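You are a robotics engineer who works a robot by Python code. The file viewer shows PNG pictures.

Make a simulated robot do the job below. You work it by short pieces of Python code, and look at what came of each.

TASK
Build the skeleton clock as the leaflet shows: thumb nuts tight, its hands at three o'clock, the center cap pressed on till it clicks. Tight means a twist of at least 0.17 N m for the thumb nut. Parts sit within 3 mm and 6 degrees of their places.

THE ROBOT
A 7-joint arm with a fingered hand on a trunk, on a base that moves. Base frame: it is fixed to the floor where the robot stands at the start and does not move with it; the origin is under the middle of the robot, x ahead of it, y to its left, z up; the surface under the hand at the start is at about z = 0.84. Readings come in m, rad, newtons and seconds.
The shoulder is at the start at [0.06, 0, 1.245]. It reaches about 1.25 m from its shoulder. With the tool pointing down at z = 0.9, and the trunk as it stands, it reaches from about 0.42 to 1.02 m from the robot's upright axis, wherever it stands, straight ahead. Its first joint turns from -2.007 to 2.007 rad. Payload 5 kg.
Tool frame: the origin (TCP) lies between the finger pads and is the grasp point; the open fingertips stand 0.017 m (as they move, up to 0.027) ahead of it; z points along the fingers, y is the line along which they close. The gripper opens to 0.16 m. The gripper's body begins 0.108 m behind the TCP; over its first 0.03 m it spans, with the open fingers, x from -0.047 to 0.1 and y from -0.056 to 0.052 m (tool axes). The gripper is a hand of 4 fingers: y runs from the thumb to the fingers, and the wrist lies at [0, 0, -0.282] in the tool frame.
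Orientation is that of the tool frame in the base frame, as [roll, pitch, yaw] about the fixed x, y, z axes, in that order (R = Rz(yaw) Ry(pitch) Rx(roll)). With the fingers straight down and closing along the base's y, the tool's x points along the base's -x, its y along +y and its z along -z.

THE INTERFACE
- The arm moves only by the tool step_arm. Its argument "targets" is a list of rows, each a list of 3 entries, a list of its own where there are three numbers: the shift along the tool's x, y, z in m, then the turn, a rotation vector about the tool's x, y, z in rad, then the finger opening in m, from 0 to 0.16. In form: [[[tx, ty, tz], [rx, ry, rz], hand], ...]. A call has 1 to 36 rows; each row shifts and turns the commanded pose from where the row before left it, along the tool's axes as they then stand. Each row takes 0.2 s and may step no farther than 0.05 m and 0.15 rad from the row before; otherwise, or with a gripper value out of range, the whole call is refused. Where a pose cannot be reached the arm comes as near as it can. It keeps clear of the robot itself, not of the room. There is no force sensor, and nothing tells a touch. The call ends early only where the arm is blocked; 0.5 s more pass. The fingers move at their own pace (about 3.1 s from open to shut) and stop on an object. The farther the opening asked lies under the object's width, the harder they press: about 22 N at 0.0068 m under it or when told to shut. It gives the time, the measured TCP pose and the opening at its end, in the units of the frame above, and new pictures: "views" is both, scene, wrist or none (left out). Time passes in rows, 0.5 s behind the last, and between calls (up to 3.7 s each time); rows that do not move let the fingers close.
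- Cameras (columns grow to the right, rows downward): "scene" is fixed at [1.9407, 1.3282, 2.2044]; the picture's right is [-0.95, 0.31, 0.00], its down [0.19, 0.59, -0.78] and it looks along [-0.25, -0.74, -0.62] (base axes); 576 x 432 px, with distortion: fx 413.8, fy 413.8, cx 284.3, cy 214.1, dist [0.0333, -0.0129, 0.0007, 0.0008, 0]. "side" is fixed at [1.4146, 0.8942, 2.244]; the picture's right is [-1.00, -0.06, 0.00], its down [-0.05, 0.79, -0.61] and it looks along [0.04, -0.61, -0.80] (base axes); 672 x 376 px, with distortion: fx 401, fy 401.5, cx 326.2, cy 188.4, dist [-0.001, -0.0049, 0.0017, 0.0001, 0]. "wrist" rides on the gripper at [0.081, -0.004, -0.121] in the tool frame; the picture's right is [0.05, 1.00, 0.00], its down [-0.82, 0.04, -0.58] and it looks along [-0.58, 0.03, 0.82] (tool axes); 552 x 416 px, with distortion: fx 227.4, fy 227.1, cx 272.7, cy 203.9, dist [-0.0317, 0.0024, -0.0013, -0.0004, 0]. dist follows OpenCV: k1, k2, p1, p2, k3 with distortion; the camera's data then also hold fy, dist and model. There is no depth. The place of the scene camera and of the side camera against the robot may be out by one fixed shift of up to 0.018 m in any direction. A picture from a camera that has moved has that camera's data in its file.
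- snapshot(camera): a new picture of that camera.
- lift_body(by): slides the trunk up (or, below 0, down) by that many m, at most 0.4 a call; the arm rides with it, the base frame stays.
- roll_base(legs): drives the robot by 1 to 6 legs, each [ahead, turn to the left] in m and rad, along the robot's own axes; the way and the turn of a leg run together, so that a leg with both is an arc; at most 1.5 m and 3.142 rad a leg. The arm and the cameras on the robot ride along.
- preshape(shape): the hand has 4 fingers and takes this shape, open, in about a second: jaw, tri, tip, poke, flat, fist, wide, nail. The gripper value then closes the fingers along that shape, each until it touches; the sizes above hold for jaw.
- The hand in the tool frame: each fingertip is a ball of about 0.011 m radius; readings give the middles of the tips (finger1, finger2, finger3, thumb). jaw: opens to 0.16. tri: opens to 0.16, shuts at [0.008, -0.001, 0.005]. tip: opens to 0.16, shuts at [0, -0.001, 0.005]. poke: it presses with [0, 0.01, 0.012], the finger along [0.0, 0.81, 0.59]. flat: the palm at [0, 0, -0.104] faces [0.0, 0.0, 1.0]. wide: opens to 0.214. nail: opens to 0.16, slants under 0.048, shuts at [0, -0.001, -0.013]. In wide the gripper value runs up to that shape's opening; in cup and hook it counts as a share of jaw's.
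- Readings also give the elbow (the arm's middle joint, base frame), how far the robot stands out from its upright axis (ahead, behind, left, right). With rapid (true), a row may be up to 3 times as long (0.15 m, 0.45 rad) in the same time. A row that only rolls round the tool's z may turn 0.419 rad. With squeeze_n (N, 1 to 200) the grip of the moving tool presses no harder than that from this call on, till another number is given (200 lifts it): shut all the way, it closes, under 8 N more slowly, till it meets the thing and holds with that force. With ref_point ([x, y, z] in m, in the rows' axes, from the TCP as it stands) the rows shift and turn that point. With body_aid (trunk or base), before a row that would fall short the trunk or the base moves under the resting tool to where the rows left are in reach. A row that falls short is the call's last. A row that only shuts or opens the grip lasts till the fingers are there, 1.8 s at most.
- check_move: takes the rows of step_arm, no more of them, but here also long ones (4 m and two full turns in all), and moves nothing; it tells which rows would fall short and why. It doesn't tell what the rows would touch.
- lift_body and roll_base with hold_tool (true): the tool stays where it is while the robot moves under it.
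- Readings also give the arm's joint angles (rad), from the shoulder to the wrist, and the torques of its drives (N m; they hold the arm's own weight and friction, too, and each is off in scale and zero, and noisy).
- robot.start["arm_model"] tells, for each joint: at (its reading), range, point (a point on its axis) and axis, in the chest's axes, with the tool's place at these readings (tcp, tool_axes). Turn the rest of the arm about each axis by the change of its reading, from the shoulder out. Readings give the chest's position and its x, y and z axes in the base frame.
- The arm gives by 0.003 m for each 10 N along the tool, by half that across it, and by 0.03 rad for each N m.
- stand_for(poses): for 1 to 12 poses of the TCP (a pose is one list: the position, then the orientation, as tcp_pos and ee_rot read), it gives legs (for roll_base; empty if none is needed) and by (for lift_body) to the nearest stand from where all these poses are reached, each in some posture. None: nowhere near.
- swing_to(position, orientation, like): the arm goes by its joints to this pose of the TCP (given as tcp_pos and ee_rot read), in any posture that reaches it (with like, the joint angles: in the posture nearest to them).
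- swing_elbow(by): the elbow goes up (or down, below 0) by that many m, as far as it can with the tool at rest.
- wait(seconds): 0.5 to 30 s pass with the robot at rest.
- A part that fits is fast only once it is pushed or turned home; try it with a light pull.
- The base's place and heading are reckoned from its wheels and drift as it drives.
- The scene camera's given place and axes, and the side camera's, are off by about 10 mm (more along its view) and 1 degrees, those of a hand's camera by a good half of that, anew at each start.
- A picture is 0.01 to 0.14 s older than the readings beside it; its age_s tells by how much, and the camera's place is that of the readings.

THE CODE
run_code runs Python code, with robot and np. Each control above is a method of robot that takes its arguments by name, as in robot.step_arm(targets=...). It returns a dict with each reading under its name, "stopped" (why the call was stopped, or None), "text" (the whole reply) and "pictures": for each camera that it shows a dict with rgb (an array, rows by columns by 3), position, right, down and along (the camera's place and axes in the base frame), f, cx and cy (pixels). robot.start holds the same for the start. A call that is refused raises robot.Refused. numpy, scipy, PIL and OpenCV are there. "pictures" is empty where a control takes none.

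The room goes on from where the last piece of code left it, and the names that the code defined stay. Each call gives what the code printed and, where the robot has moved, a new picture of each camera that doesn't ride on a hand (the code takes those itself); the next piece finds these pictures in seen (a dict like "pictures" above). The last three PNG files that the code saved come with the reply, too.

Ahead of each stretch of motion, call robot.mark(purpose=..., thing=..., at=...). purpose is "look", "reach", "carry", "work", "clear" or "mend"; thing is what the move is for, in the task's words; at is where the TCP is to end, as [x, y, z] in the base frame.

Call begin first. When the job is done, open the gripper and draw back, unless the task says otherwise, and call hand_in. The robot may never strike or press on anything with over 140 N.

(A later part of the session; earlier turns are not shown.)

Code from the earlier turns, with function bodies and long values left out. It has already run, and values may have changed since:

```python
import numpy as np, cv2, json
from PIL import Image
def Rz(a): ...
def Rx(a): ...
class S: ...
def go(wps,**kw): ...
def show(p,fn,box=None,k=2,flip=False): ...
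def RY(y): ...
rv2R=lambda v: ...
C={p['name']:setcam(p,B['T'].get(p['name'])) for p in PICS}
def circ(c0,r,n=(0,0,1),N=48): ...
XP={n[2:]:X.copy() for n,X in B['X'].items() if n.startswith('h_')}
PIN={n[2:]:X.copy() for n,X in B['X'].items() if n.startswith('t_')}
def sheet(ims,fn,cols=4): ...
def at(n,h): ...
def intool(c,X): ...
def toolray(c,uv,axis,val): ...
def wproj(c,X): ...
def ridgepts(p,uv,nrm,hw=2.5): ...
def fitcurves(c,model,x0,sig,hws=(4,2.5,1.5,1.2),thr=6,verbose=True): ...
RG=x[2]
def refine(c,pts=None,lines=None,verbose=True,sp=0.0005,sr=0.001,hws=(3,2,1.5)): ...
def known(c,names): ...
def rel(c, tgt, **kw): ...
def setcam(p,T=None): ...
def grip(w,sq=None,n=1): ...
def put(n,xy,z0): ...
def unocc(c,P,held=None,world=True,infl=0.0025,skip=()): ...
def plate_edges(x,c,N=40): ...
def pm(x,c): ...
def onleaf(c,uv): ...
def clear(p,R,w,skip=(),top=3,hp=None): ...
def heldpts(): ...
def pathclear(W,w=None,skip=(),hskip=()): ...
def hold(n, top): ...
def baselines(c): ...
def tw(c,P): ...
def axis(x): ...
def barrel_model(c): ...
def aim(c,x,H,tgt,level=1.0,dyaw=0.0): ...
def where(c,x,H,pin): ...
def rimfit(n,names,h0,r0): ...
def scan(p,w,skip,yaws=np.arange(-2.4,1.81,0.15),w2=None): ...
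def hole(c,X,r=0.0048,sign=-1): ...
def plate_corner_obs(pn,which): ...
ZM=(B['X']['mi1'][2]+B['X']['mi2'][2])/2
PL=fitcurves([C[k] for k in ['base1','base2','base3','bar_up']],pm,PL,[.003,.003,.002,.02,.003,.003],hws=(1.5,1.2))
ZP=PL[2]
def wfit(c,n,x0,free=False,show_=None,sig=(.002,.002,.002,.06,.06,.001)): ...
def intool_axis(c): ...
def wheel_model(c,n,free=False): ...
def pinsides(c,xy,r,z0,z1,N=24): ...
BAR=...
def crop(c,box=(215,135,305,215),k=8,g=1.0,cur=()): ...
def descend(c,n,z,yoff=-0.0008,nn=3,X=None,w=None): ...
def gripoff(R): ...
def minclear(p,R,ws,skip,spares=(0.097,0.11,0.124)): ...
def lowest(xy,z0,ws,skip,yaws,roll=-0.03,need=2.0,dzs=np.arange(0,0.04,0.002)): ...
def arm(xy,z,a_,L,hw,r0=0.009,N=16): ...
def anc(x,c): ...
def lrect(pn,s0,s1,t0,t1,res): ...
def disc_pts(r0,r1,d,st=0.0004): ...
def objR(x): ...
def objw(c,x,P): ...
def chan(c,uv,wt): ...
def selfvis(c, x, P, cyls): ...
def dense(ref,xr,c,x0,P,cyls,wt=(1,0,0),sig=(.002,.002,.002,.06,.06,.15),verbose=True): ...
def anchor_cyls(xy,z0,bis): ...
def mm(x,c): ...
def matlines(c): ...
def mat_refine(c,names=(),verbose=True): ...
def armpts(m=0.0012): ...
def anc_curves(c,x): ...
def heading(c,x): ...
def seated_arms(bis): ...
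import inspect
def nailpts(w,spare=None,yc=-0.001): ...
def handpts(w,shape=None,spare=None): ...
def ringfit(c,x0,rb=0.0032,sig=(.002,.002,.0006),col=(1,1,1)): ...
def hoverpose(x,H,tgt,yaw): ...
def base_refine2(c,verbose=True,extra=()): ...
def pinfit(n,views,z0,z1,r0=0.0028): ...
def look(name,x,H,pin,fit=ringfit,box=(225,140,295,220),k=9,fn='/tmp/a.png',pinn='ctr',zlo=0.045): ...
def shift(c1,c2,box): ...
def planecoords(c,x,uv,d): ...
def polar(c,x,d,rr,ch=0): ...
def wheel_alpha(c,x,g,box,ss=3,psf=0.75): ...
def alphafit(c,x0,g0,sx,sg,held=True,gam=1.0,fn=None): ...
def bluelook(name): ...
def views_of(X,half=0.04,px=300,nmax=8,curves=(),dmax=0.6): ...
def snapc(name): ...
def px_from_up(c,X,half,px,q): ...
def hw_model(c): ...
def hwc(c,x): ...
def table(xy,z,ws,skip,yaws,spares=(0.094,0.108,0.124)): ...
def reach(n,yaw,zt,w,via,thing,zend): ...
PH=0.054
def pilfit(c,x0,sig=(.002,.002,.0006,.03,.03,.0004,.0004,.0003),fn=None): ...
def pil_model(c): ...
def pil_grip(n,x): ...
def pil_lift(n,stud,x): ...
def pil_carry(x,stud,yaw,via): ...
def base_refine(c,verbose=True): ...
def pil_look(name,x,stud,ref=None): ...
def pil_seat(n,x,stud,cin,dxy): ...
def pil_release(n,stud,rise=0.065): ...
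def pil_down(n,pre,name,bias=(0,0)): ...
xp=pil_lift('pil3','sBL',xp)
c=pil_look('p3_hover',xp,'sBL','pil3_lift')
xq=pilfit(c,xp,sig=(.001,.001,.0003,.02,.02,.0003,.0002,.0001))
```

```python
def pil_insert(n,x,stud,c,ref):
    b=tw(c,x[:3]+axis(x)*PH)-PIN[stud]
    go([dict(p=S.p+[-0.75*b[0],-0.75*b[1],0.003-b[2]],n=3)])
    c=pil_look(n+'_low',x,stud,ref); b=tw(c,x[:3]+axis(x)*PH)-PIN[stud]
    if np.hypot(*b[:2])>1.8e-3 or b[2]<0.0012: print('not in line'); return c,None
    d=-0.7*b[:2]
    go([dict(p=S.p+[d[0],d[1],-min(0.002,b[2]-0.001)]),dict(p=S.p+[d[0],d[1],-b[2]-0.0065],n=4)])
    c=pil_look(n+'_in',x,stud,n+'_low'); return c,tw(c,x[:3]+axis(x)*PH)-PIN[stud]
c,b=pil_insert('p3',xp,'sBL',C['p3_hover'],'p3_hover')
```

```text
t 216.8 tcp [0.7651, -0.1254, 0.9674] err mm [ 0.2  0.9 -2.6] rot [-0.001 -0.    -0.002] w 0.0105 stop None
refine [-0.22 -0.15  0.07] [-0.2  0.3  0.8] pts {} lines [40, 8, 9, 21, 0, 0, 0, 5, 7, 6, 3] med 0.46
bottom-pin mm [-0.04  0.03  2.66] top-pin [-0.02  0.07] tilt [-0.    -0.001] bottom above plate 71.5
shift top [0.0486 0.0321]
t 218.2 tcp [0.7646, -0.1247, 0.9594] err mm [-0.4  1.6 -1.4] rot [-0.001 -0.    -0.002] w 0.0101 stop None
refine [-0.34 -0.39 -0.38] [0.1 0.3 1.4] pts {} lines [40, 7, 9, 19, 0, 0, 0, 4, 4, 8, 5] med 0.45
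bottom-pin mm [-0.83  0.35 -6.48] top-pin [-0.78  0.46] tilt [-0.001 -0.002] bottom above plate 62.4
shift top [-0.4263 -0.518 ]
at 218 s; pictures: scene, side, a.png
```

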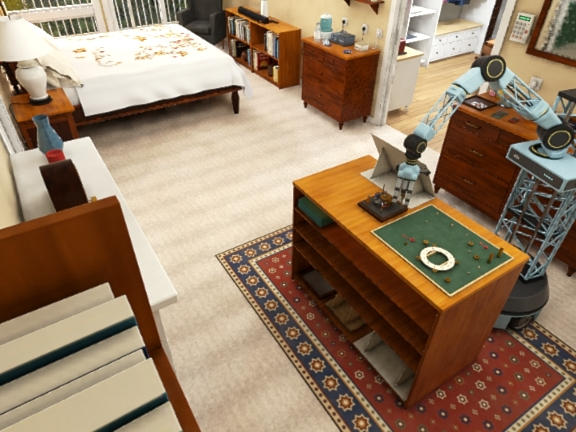

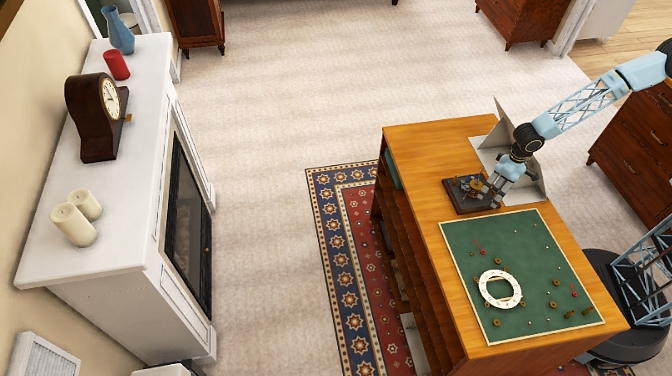

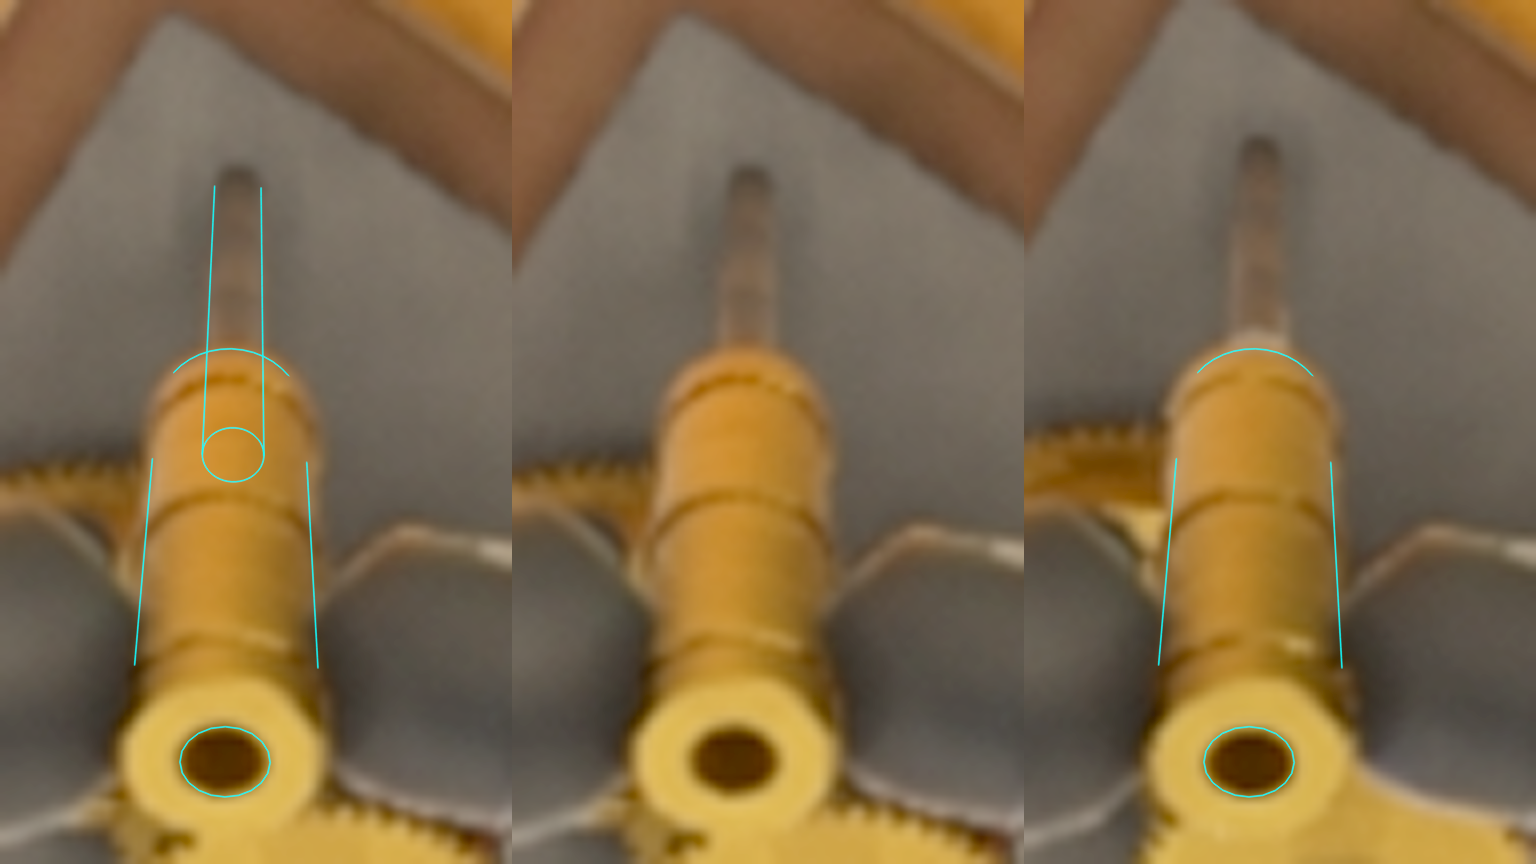

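```python
c=pil_seat('p3',xp,'sBL',C['p3_in'],(0.0007,-0.0002))
```

```text
[ 0.766 -0.126  0.949] (35.4, 'leaflet', 'body') (51.1, 'hourw', 'held')
[ 0.766 -0.126  0.908] (38.1, 'copper', 'f30') (33.7, 'barrel', 'held')
[ 0.766 -0.126  0.9  ] (35.3, 'copper', 'f30') (32.5, 'barrel', 'held')
t 219.8 tcp [0.7664, -0.1263, 0.8978] err mm [ 0.7  0.2 -2.2] rot [-0.002  0.004 -0.002] w 0.01 stop None
refine [-1.03 -0.    1.65] [26.5  0.6  5.1] pts {} lines [17, 9, 14, 9, 39, 0, 0, 8, 5] med 0.48
bottom-pin mm [  0.34   0.45 -65.67] top-pin [ 0.54 -0.88] tilt [-0.004  0.025] bottom above plate 3.2
shift top [-0.5386 -2.3919]
side shift [-0.1837 -0.4025]
at 220 s; pictures: scene, side, a.png
```

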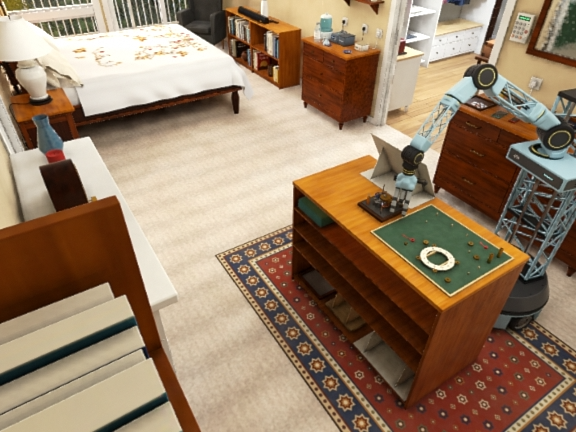

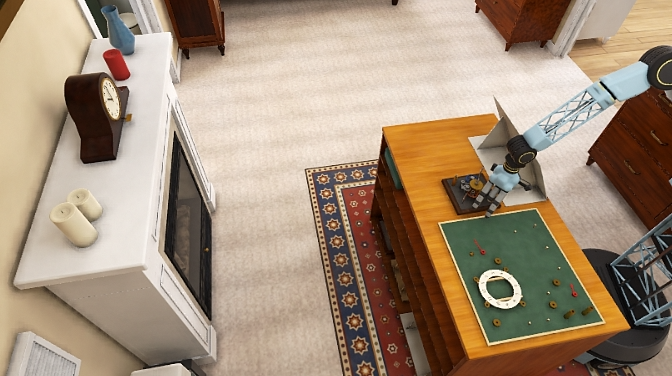

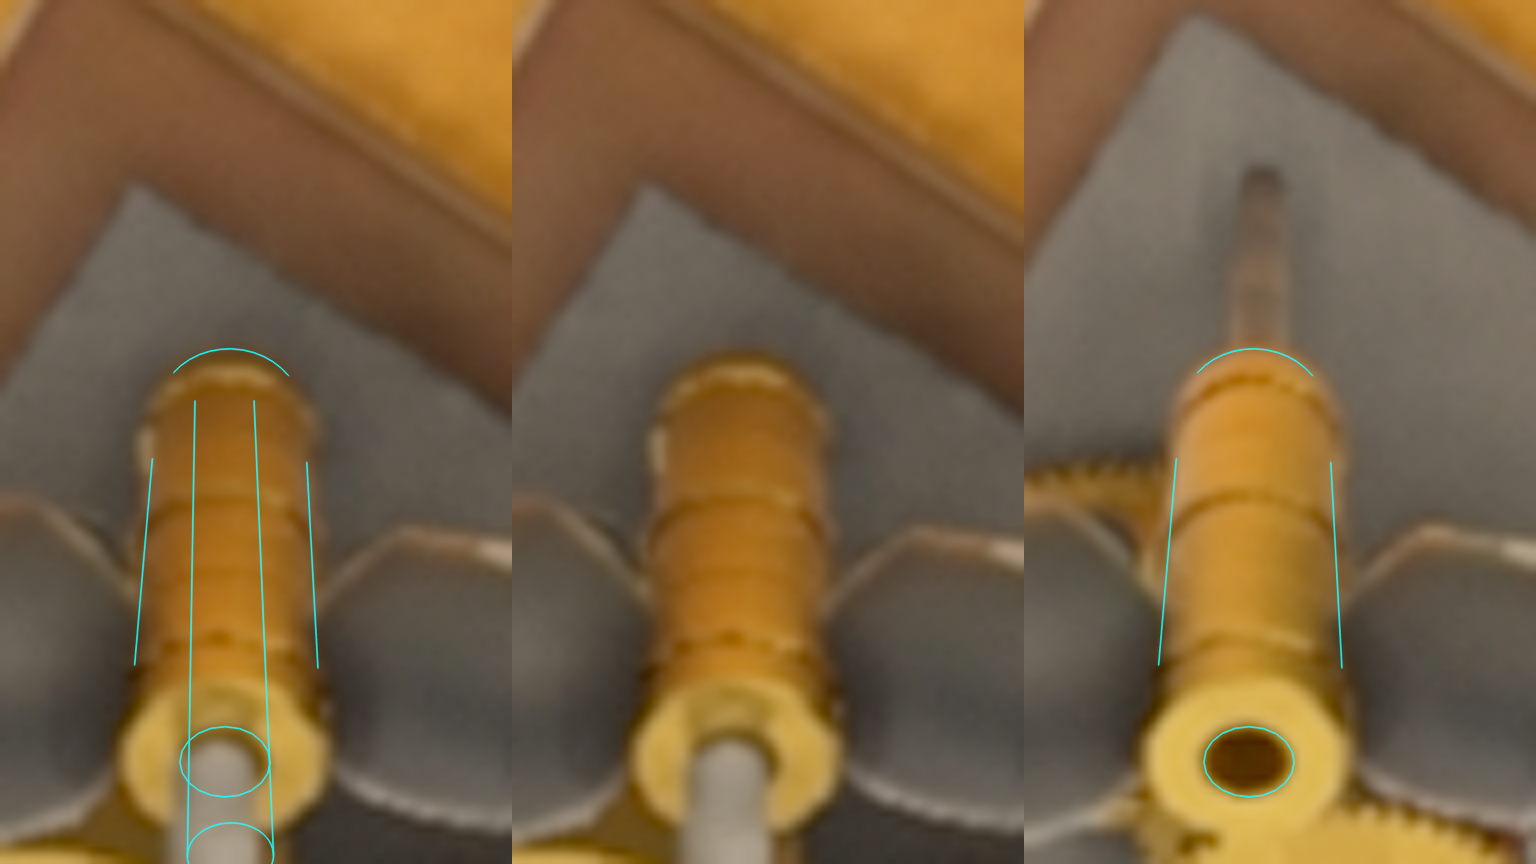

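```python
c=snapc('p3_seat2'); cur=list(plate_edges(PL,c))+[circ(np.r_[BAR[:2],BAR[2]],RG,N=60),circ(PIN['ctr'],0.003),circ(PIN['sBR'],0.003),circ(PIN['sTR'],0.003),circ(PIN['sBL'],0.003)]
Image.fromarray(crop(c,(130,100,420,330),5,1.3,cur)).save('/tmp/a.png'); where(c,xp,PH,PIN['sBL'])
```

```text
bottom-pin mm [  1.39  -0.38 -67.27] top-pin [ 1.54 -0.28] tilt [-0.003 -0.002] bottom above plate 1.6
at 220 s; pictures: a.png
```

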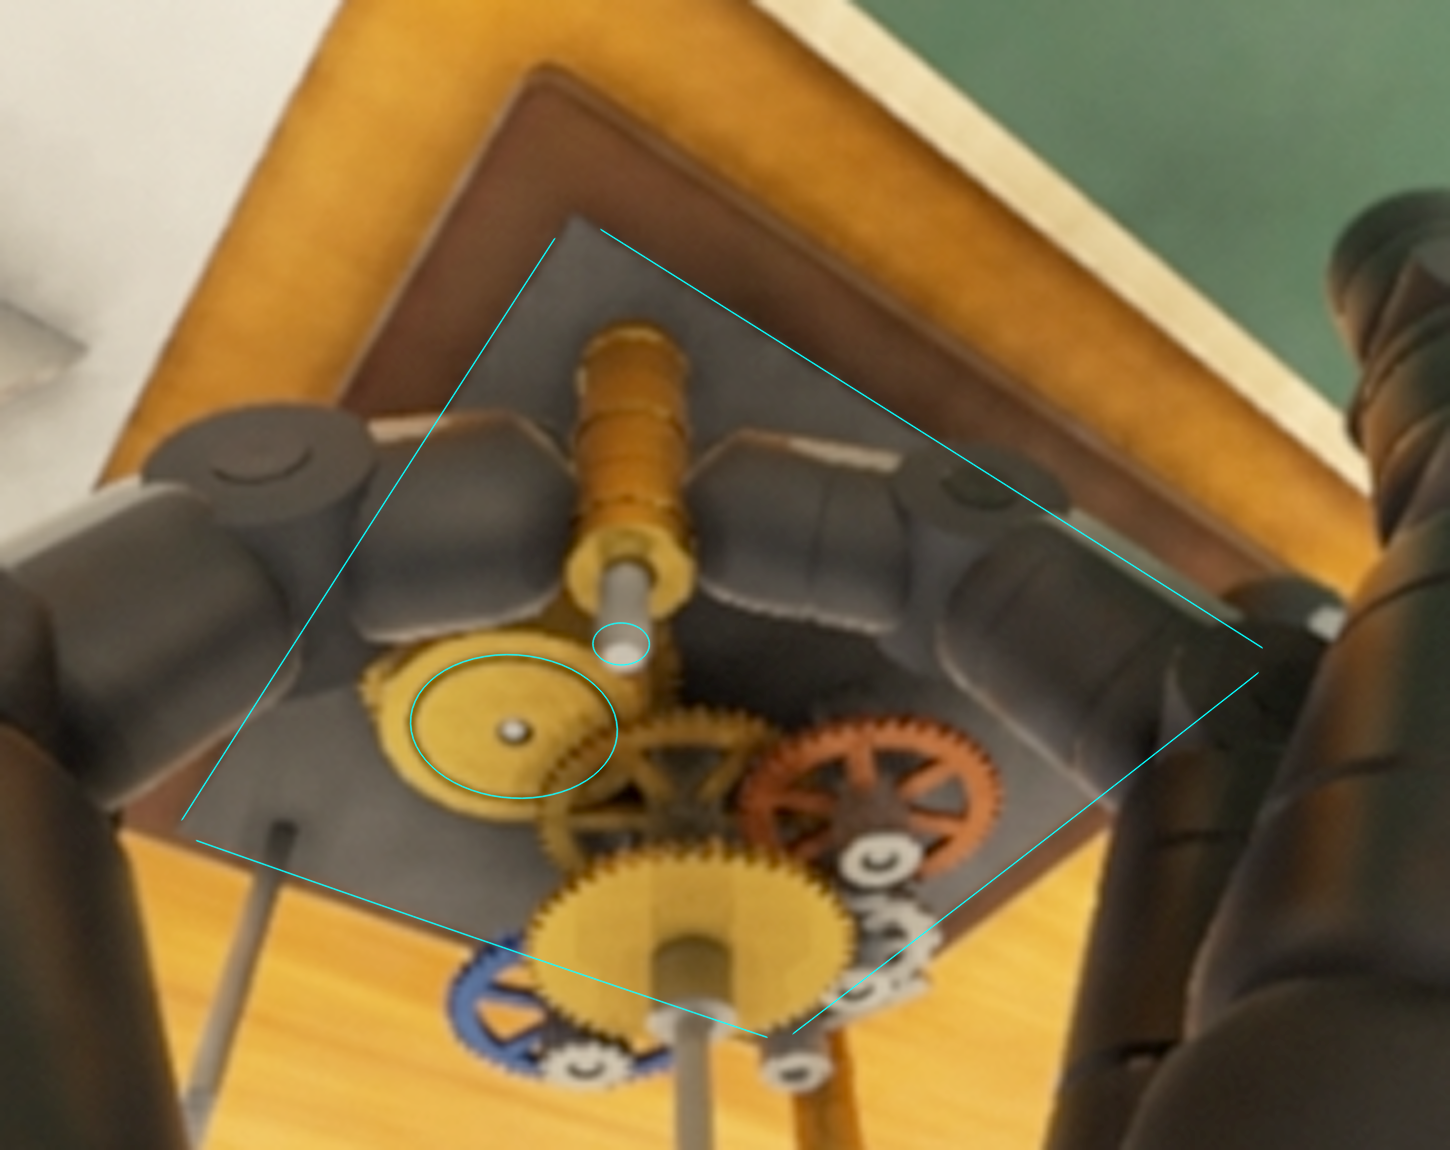

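```python
exec(inspect.getsource(refine).replace("e=[z]","e=[np.tile(z/6,36)]").replace("r.fun[6:]","r.fun[216:]").replace("len(r.fun)>6","len(r.fun)>216"))
c=pil_release('p3','sBL',rise=0.06)
r=reach('pil2',-0.75,ZM+0.054+0.016,0.029,[dict(p=S.p+[-0.01,0.035,0.008],w=0.029),dict(p=[0.70,0.06,0.965],R=RY(-0.75)@Rx(-0.025))],'pillar',ZM+0.033)
```

```text
t 221.5 tcp [0.7662, -0.1266, 0.8978] err mm [ 0.5 -0.1 -2.2] rot [-0.002  0.001 -0.003] w 0.0266 stop None
tips [0.0005, 0.0236, -0.0111] [-0.0004, -0.0259, -0.0149]
t 222.5 tcp [0.7651, -0.124, 0.9592] err mm [-0.6  2.5 -0.8] rot [-0.002  0.001 -0.003] w 0.0266 stop None
refine [ 0.67 -0.54 -0.12] [0.  0.1 1.2] pts {} lines [40, 8, 11, 19, 13, 0, 0, 12, 11] med 0.41
[ 0.756 -0.091  0.968] (30.5, 'leaflet', 'body') 
[0.7   0.06  0.965] (35.0, 'leaflet', 'body') 
[0.599 0.34  0.939] (37.4, 'pil2', 'fnail') 
[0.595 0.351 0.93 ] (29.2, 'pil2', 'fnail') 
[0.595 0.351 0.923] (22.7, 'pil2', 'fnail') 
every row is in reach
fingertips at the last pose, as now bent (base frame): [[0.658, 0.464, 0.939], [0.611, 0.37, 0.934], [0.702, 0.424, 0.939], [0.577, 0.334, 0.935]]
t 225.7 tcp [0.5945, 0.3536, 0.922] err mm [-0.8  2.6 -0.7] rot [ 0.003  0.001 -0.004] w 0.0278 stop None
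at 226 s; pictures: scene, side, b.png
```

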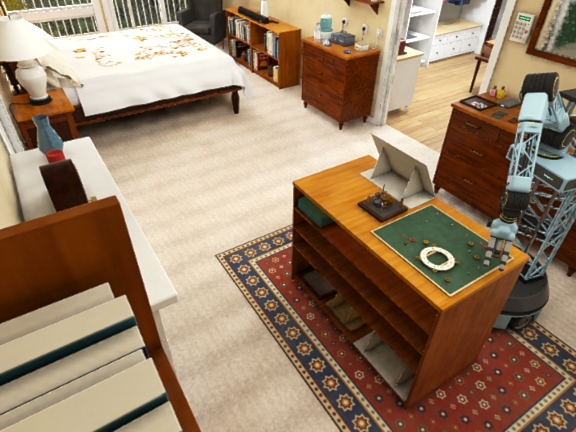

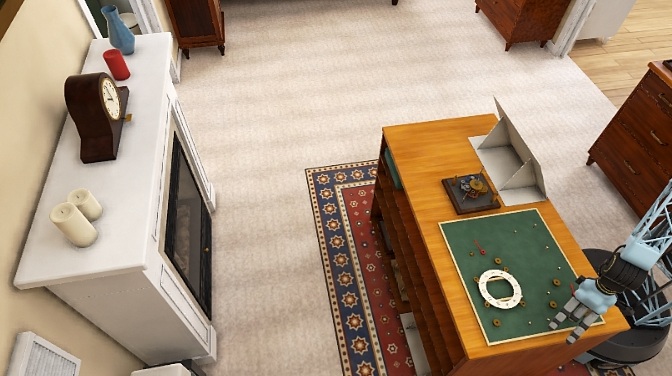

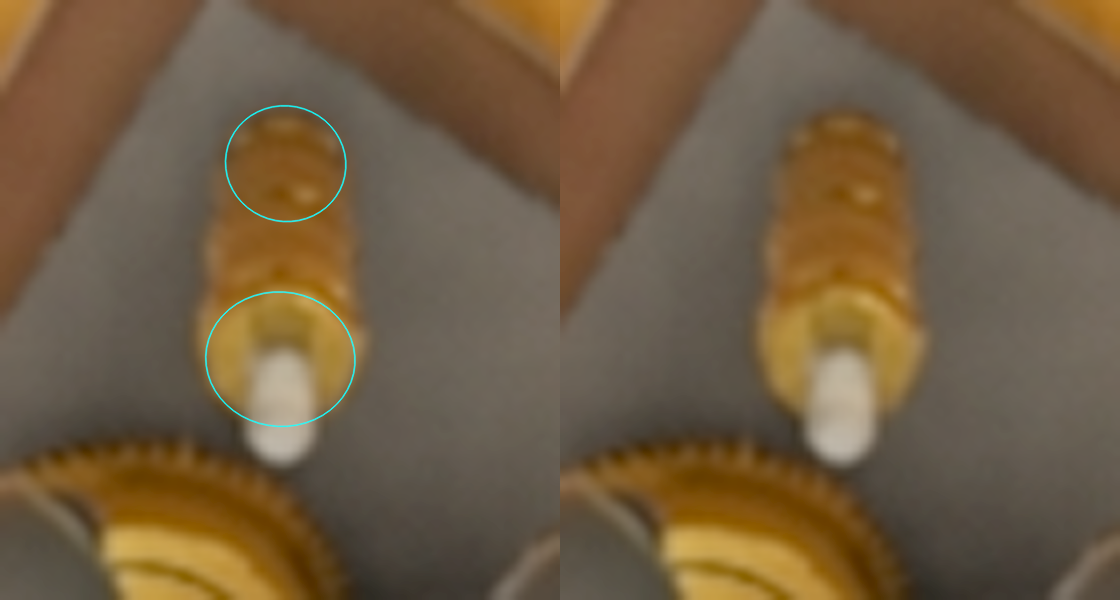

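```python
c=mat_refine(snapc('p2_pre'))
print(minclear(np.r_[XP['pil2'][:2],ZM+0.032],S.R,(0.01,0.029),['pil2']))
xp=pil_down('pil2','p2_pre','p2_down')
```

```text
refine [ 0.04 -0.92  0.21] [-0.3  0.  -0.2] pts {} lines [29, 0, 0, 17] med 0.11
(15.4, 'pil1', 'th1')
fit [-0.0022 -0.0014  0.0191 -0.0023 -0.0211  0.0032  0.0073  0.0072] sd [0.0002 0.0001 0.0003 0.0027 0.0023 0.0001 0.0001 0.0002] n [21, 20, 20, 13] med px 0.16
moved [-0.0755 -0.7641 -0.0102]
t 226.9 tcp [0.5972, 0.353, 0.8804] err mm [-0.2  2.9 -0.9] rot [ 0.003  0.001 -0.004] w 0.0278 stop None
refine [-0.11 -1.    0.35] [-0.1  0.3  1.1] pts {} lines [23, 0, 0, 15] med 0.17
pred [ 0.0003 -0.0013 -0.0223]
fit [-0.0004 -0.001  -0.0223 -0.0036 -0.0248  0.0033  0.0072  0.0072] sd [0.0002 0.0001 0.0003 0.0029 0.0026 0.     0.0001 0.0002] n [21, 18, 20, 13] med px 0.11
at 227 s; pictures: scene, side, a.png
```

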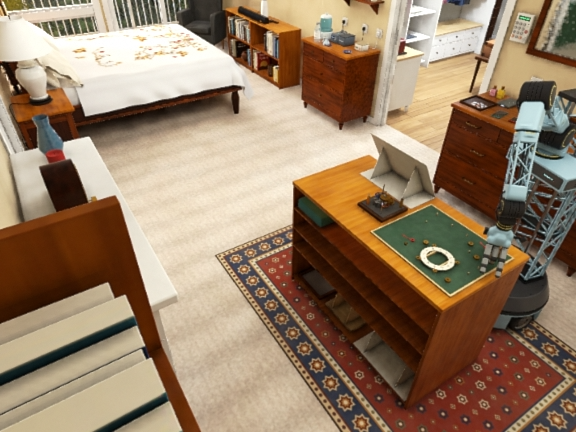

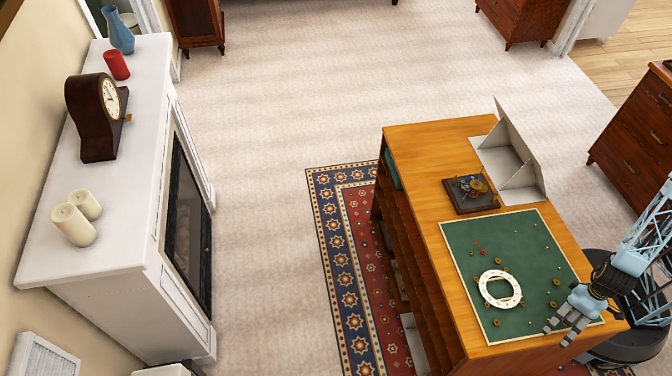

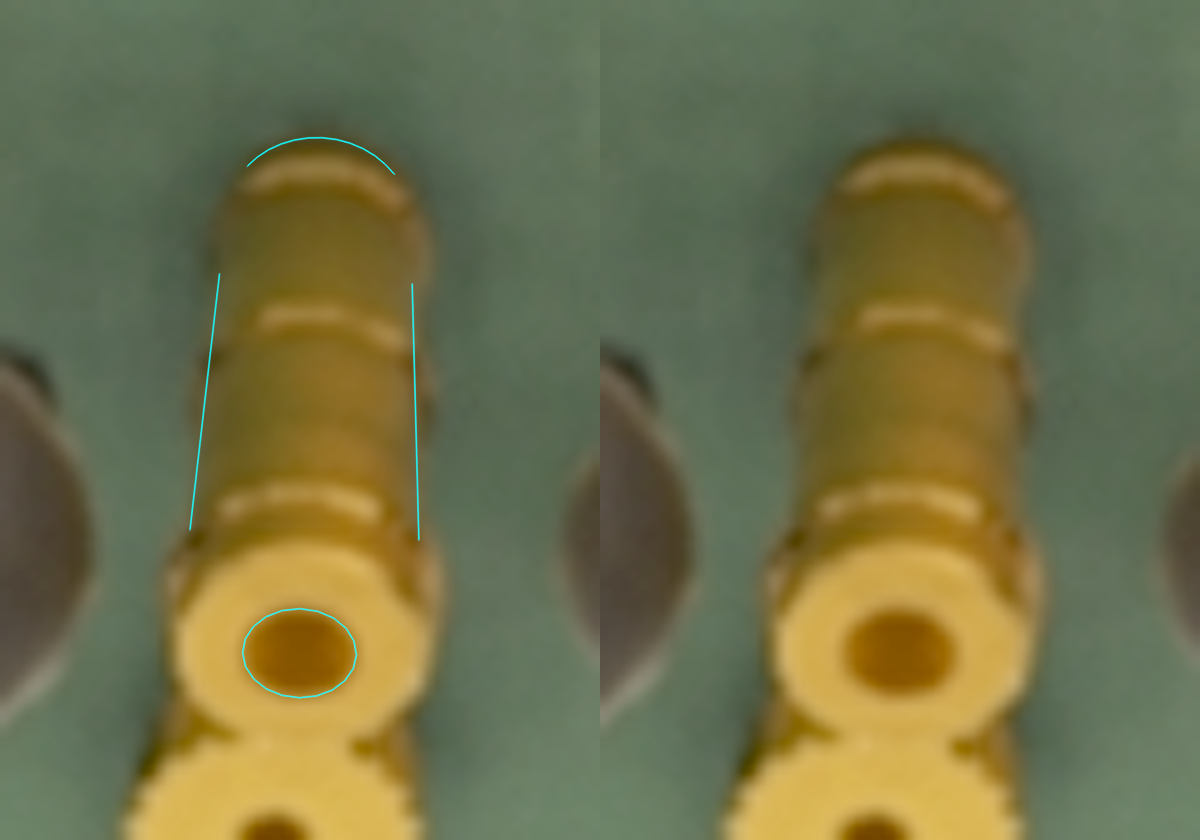

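```python
xp[7]=0.007
xp=pil_grip('pil2',xp); xp=pil_lift('pil2','sTL',xp)
table(PIN['sTL'][:2],ZP+0.033,(0.01,0.028),['pin_sTL'],np.arange(-1.9,-1.2,0.1))
table(PIN['sBR'][:2],ZP+0.033,(0.01,0.028),['pin_sBR'],np.arange(-2.1,-1.5,0.1))
```

```text
t 228.8 tcp [0.5973, 0.353, 0.8801] err mm [-0.1  2.9 -1.2] rot [ 0.003  0.001 -0.004] w 0.0102 stop None
tips [-0.0004, 0.0144, -0.0118] [-0.0009, -0.0198, -0.0139]
fit [-0.0008 -0.001  -0.0224 -0.0045 -0.0421  0.0034  0.0072  0.007 ] sd [0.0003 0.0001 0.0003 0.004  0.003  0.     0.0001 0.0001] n [21, 12, 8, 13] med px 0.14
t 230.2 tcp [0.5951, 0.3529, 0.9236] err mm [-2.3  2.8 -2.7] rot [ 0.003 -0.002 -0.004] w 0.0101 stop None
fit [-0.0008 -0.001  -0.0224 -0.0024 -0.0355  0.0033  0.0072  0.007 ] sd [0.0004 0.0001 0.0005 0.0044 0.0024 0.0001 0.0001 0.0001] n [21, 12, 13, 13] med px 0.11
-1.9:17(copper) -1.8:15(copper) -1.7:13(copper) -1.6:11(copper) -1.5:10(copper) -1.4:9(copper) -1.3:7(copper)
-2.1:24(blue) -2.0:22(blue) -1.9:19(blue) -1.8:16(blue) -1.7:11(blue) -1.6:3(il_sTR) -1.5:-9(il_sTR)
at 230 s; pictures: scene, side, a.png
```

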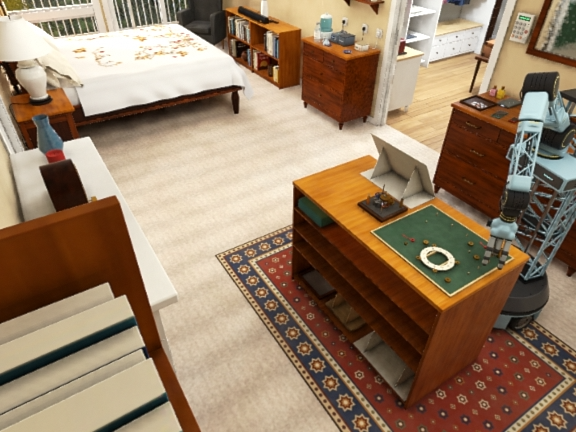

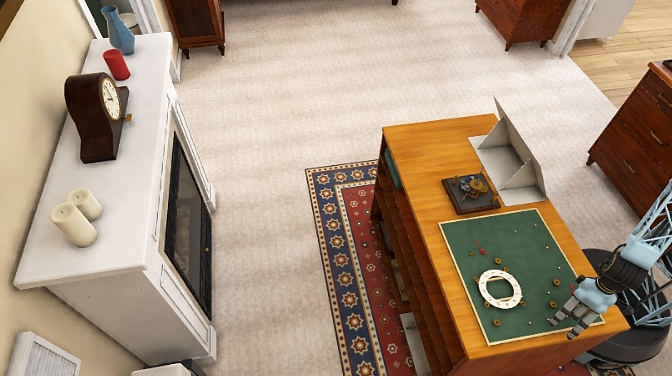

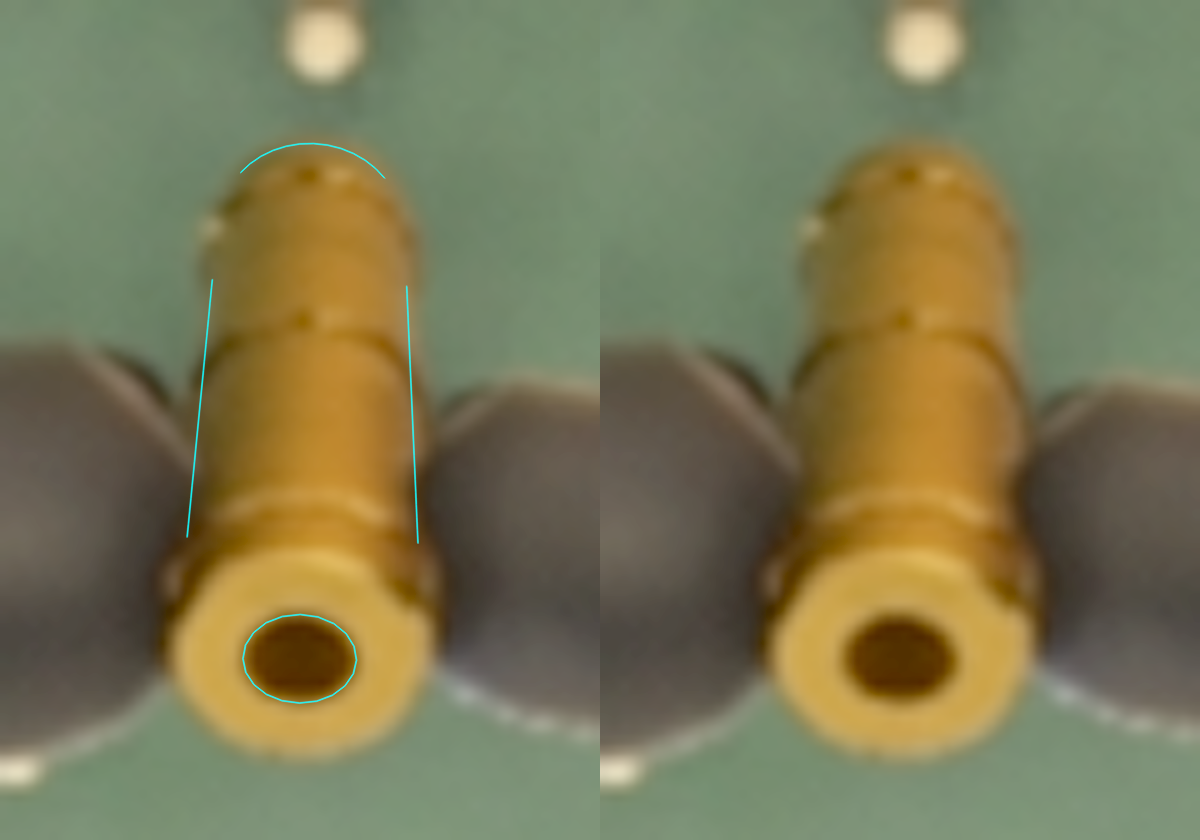

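```python
r=pil_carry(xp,'sTL',-1.5,[dict(p=S.p+[0.018,-0.028,0.022],R=S.R@Rz(0.05)),dict(p=[0.78,0.065,0.995],R=RY(-1.25)@Rx(-0.035),step=0.04)])
```

```text
[0.615 0.322 0.948] (54.1, 'pil1', 'th0') (41.0, 'peg_pil2', 'held')
[0.78  0.065 0.995] (75.8, 'dial', 'f30') (55.8, 'nut2', 'held')
[ 0.889 -0.106  0.998] (65.3, 'pin_sTL', 'tnail') (32.8, 'pin_sTL', 'held')
[ 0.894 -0.113  0.989] (55.6, 'pin_sTL', 'tnail') (23.8, 'pin_sTL', 'held')
[ 0.894 -0.113  0.98 ] (46.7, 'pin_sTL', 'tnail') (14.9, 'pin_sTL', 'held')
every row is in reach
fingertips at the last pose, as now bent (base frame): [[0.986, -0.075, 0.978], [0.907, -0.11, 0.991], [0.989, -0.135, 0.976], [0.873, -0.113, 0.992]]
t 233.9 tcp [0.8948, -0.1127, 0.9776] err mm [ 1.1  0.4 -2.6] rot [ 0.003 -0.001  0.002] w 0.0101 stop None
at 234 s; pictures: scene, side
```

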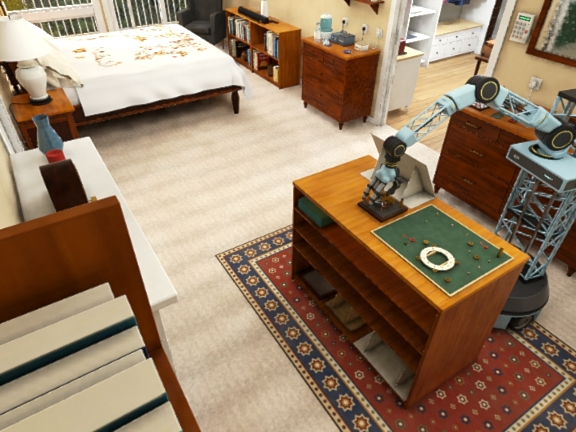

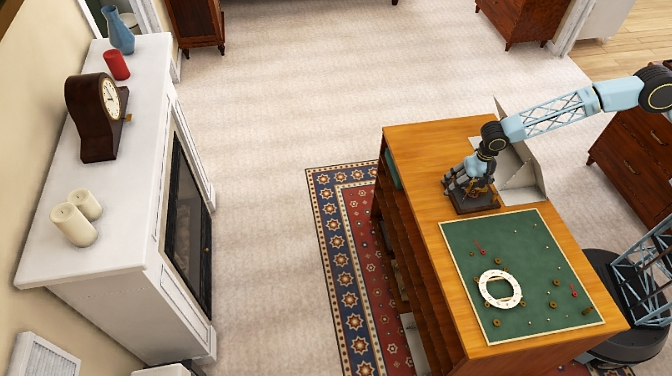

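```python
c=pil_look('p2_hover',xp,'sTL','pil2_lift'); show(c,'/tmp/b.png',k=2)
xq=pilfit(c,xp,sig=(.001,.001,.0003,.02,.02,.0003,.0002,.0001)); where(c,xq,PH,PIN['sTL'])
```

```text
refine [-1.41 -0.67 -0.41] [-0.1  0.3  0.6] pts {} lines [40, 23, 11, 15, 11, 9, 10, 0, 0] med 0.29
bottom-pin mm [-0.17  0.16 12.06] top-pin [-0.18  0.02] tilt [0.    0.003] bottom above plate 80.9
shift top [ 0.1794 -0.3196]
fit [-0.0007 -0.0009 -0.0223 -0.0083 -0.0301  0.0033  0.0072  0.007 ] sd [0.0002 0.0001 0.0003 0.0042 0.0025 0.0001 0.0001 0.0001] n [21, 12, 13, 13] med px 0.13
bottom-pin mm [ 0.26 -0.03 12.05] top-pin [-0.07  0.12] tilt [ 0.006 -0.003] bottom above plate 80.9
at 234 s; pictures: a.png, b.png
```

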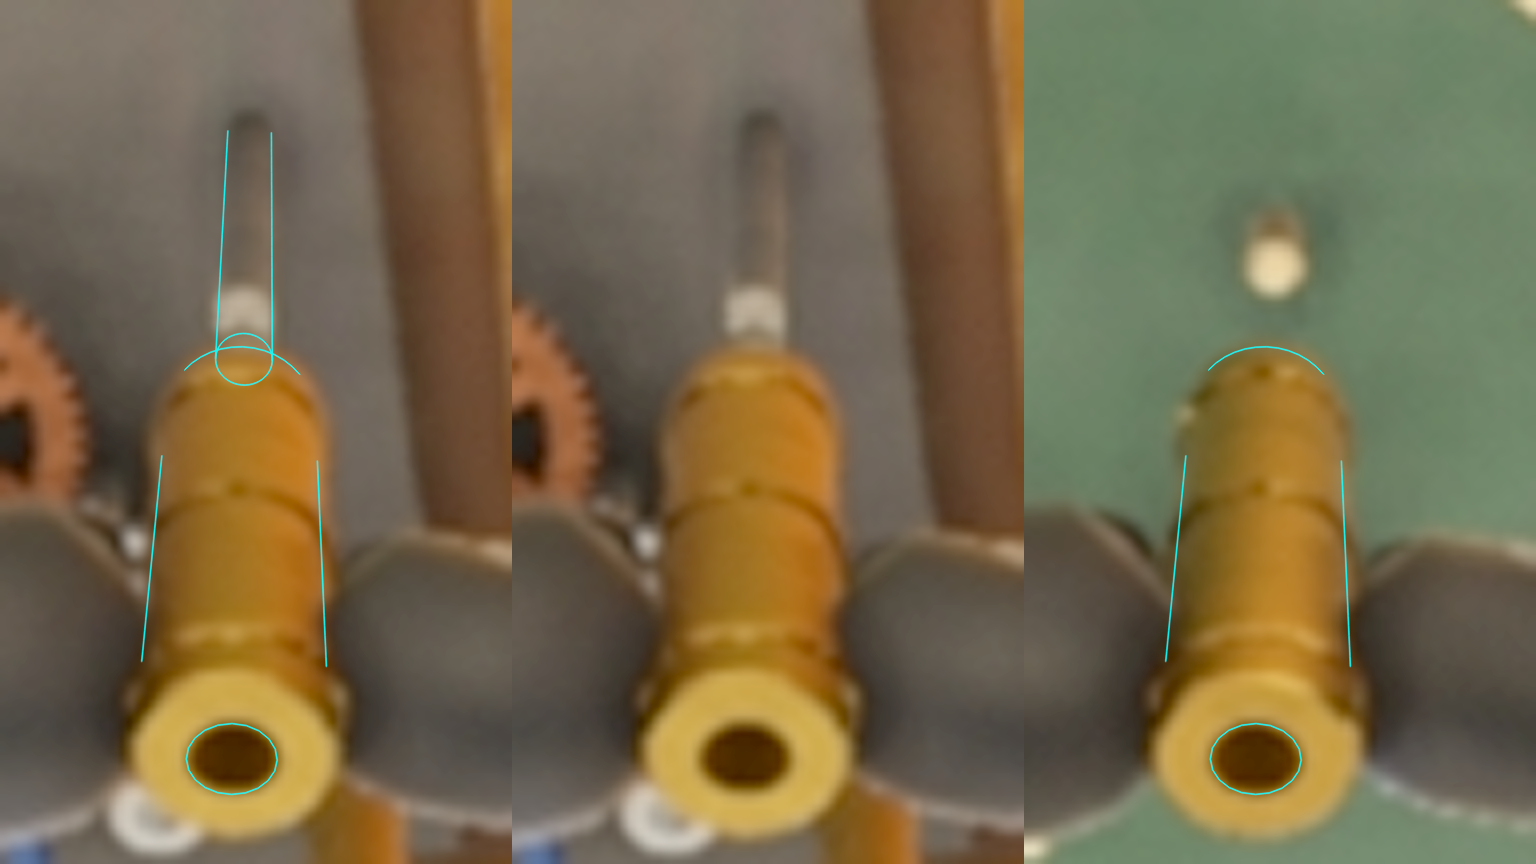

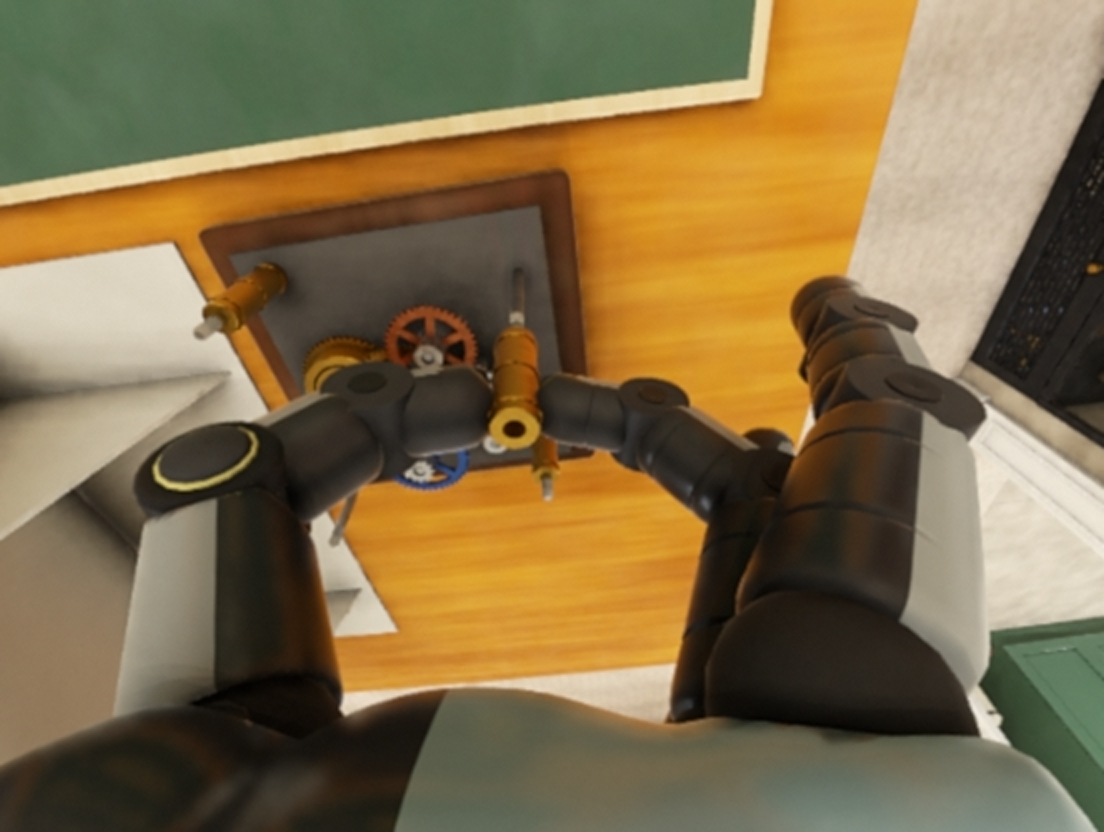

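```python
c,b=pil_insert('p2',xp,'sTL',C['p2_hover'],'p2_hover')
```

```text
t 234.8 tcp [0.8926, -0.1112, 0.9718] err mm [-1.2  2.   0.7] rot [ 0.003 -0.001  0.004] w 0.0101 stop None
refine [-0.31 -0.21 -1.6 ] [ 0.2 -0.1  0.4] pts {} lines [40, 22, 11, 14, 5, 6, 8, 0, 0] med 0.3
bottom-pin mm [-0.86  1.1   4.55] top-pin [-0.92  1.  ] tilt [0.001 0.002] bottom above plate 73.4
shift top [ 0.1535 -0.048 ]
t 236.2 tcp [0.8927, -0.1148, 0.9581] err mm [-1.7 -0.8 -2. ] rot [ 0.003 -0.001  0.004] w 0.0101 stop None
refine [-0.3   1.   -0.02] [ 0.1  0.2 -0.1] pts {} lines [40, 23, 11, 13, 0, 5, 7, 0, 0] med 0.3
bottom-pin mm [-1.17 -0.48 -7.2 ] top-pin [-1.24 -0.6 ] tilt [0.001 0.002] bottom above plate 61.6
shift top [ 0.1413 -0.3292]
at 236 s; pictures: scene, side, a.png
```

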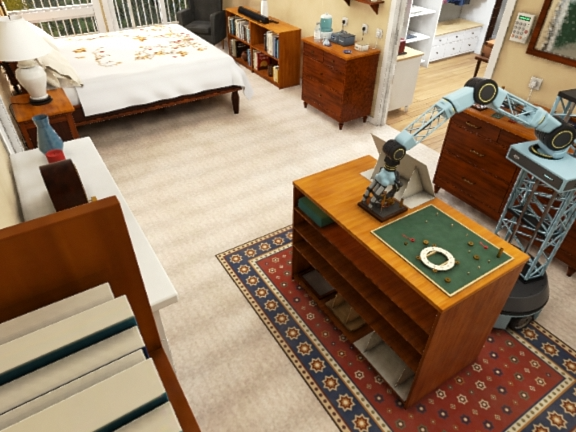

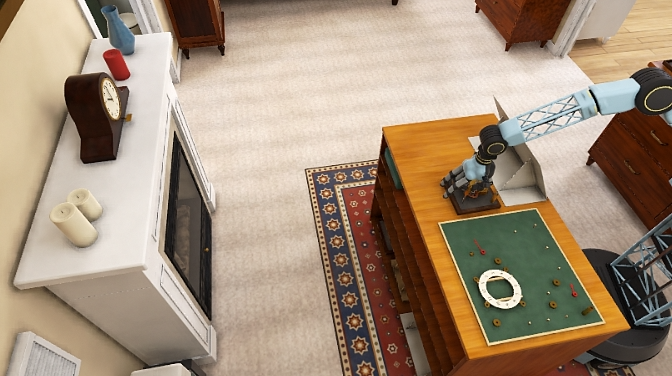

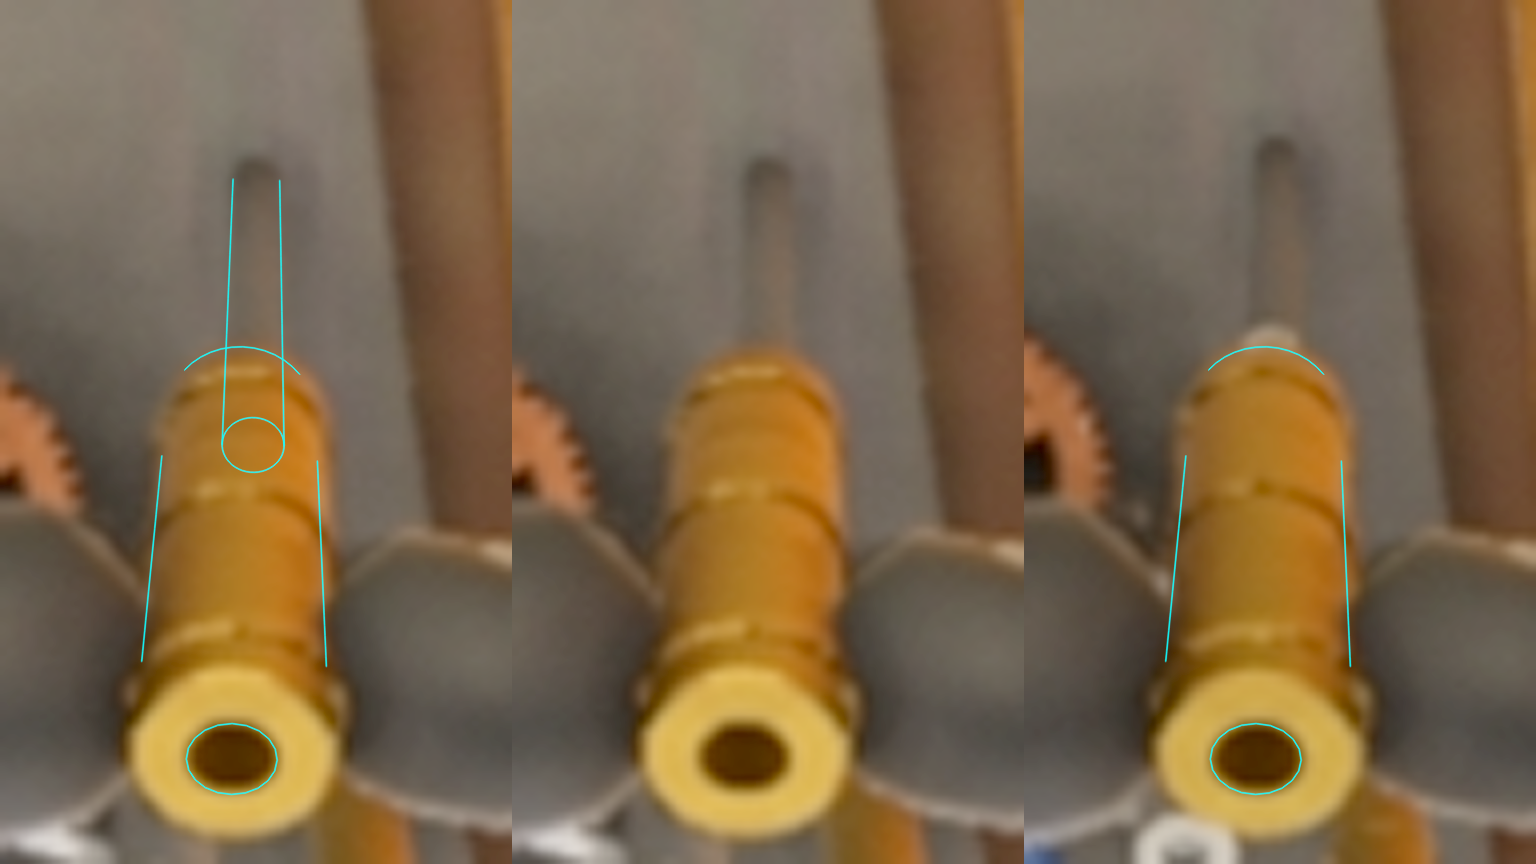

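```python
c=pil_seat('p2',xp,'sTL',C['p2_in'],(0.0011,0.0003))
```

```text
[ 0.896 -0.114  0.948] (49.5, 'pin_ctr', 'th1') (33.8, 'copper', 'held')
[ 0.896 -0.114  0.908] (20.5, 'copper', 'th0') (24.3, 'copper', 'held')
[ 0.896 -0.114  0.9  ] (13.1, 'copper', 'th0') (24.1, 'copper', 'held')
t 237.7 tcp [0.894, -0.1126, 0.8991] err mm [-1.5  1.1 -0.8] rot [ 0.003 -0.001  0.002] w 0.0101 stop None
refine [-1.11  0.01 -0.32] [0.2 0.6 0.7] pts {} lines [40, 28, 3, 7, 0, 0, 0] med 0.28
bottom-pin mm [ -0.55   0.31 -66.76] top-pin [-0.59  0.17] tilt [0.001 0.003] bottom above plate 2.1
shift top [0.6579 0.23  ]
side shift [0.2345 1.5526]
at 238 s; pictures: scene, side, a.png
```

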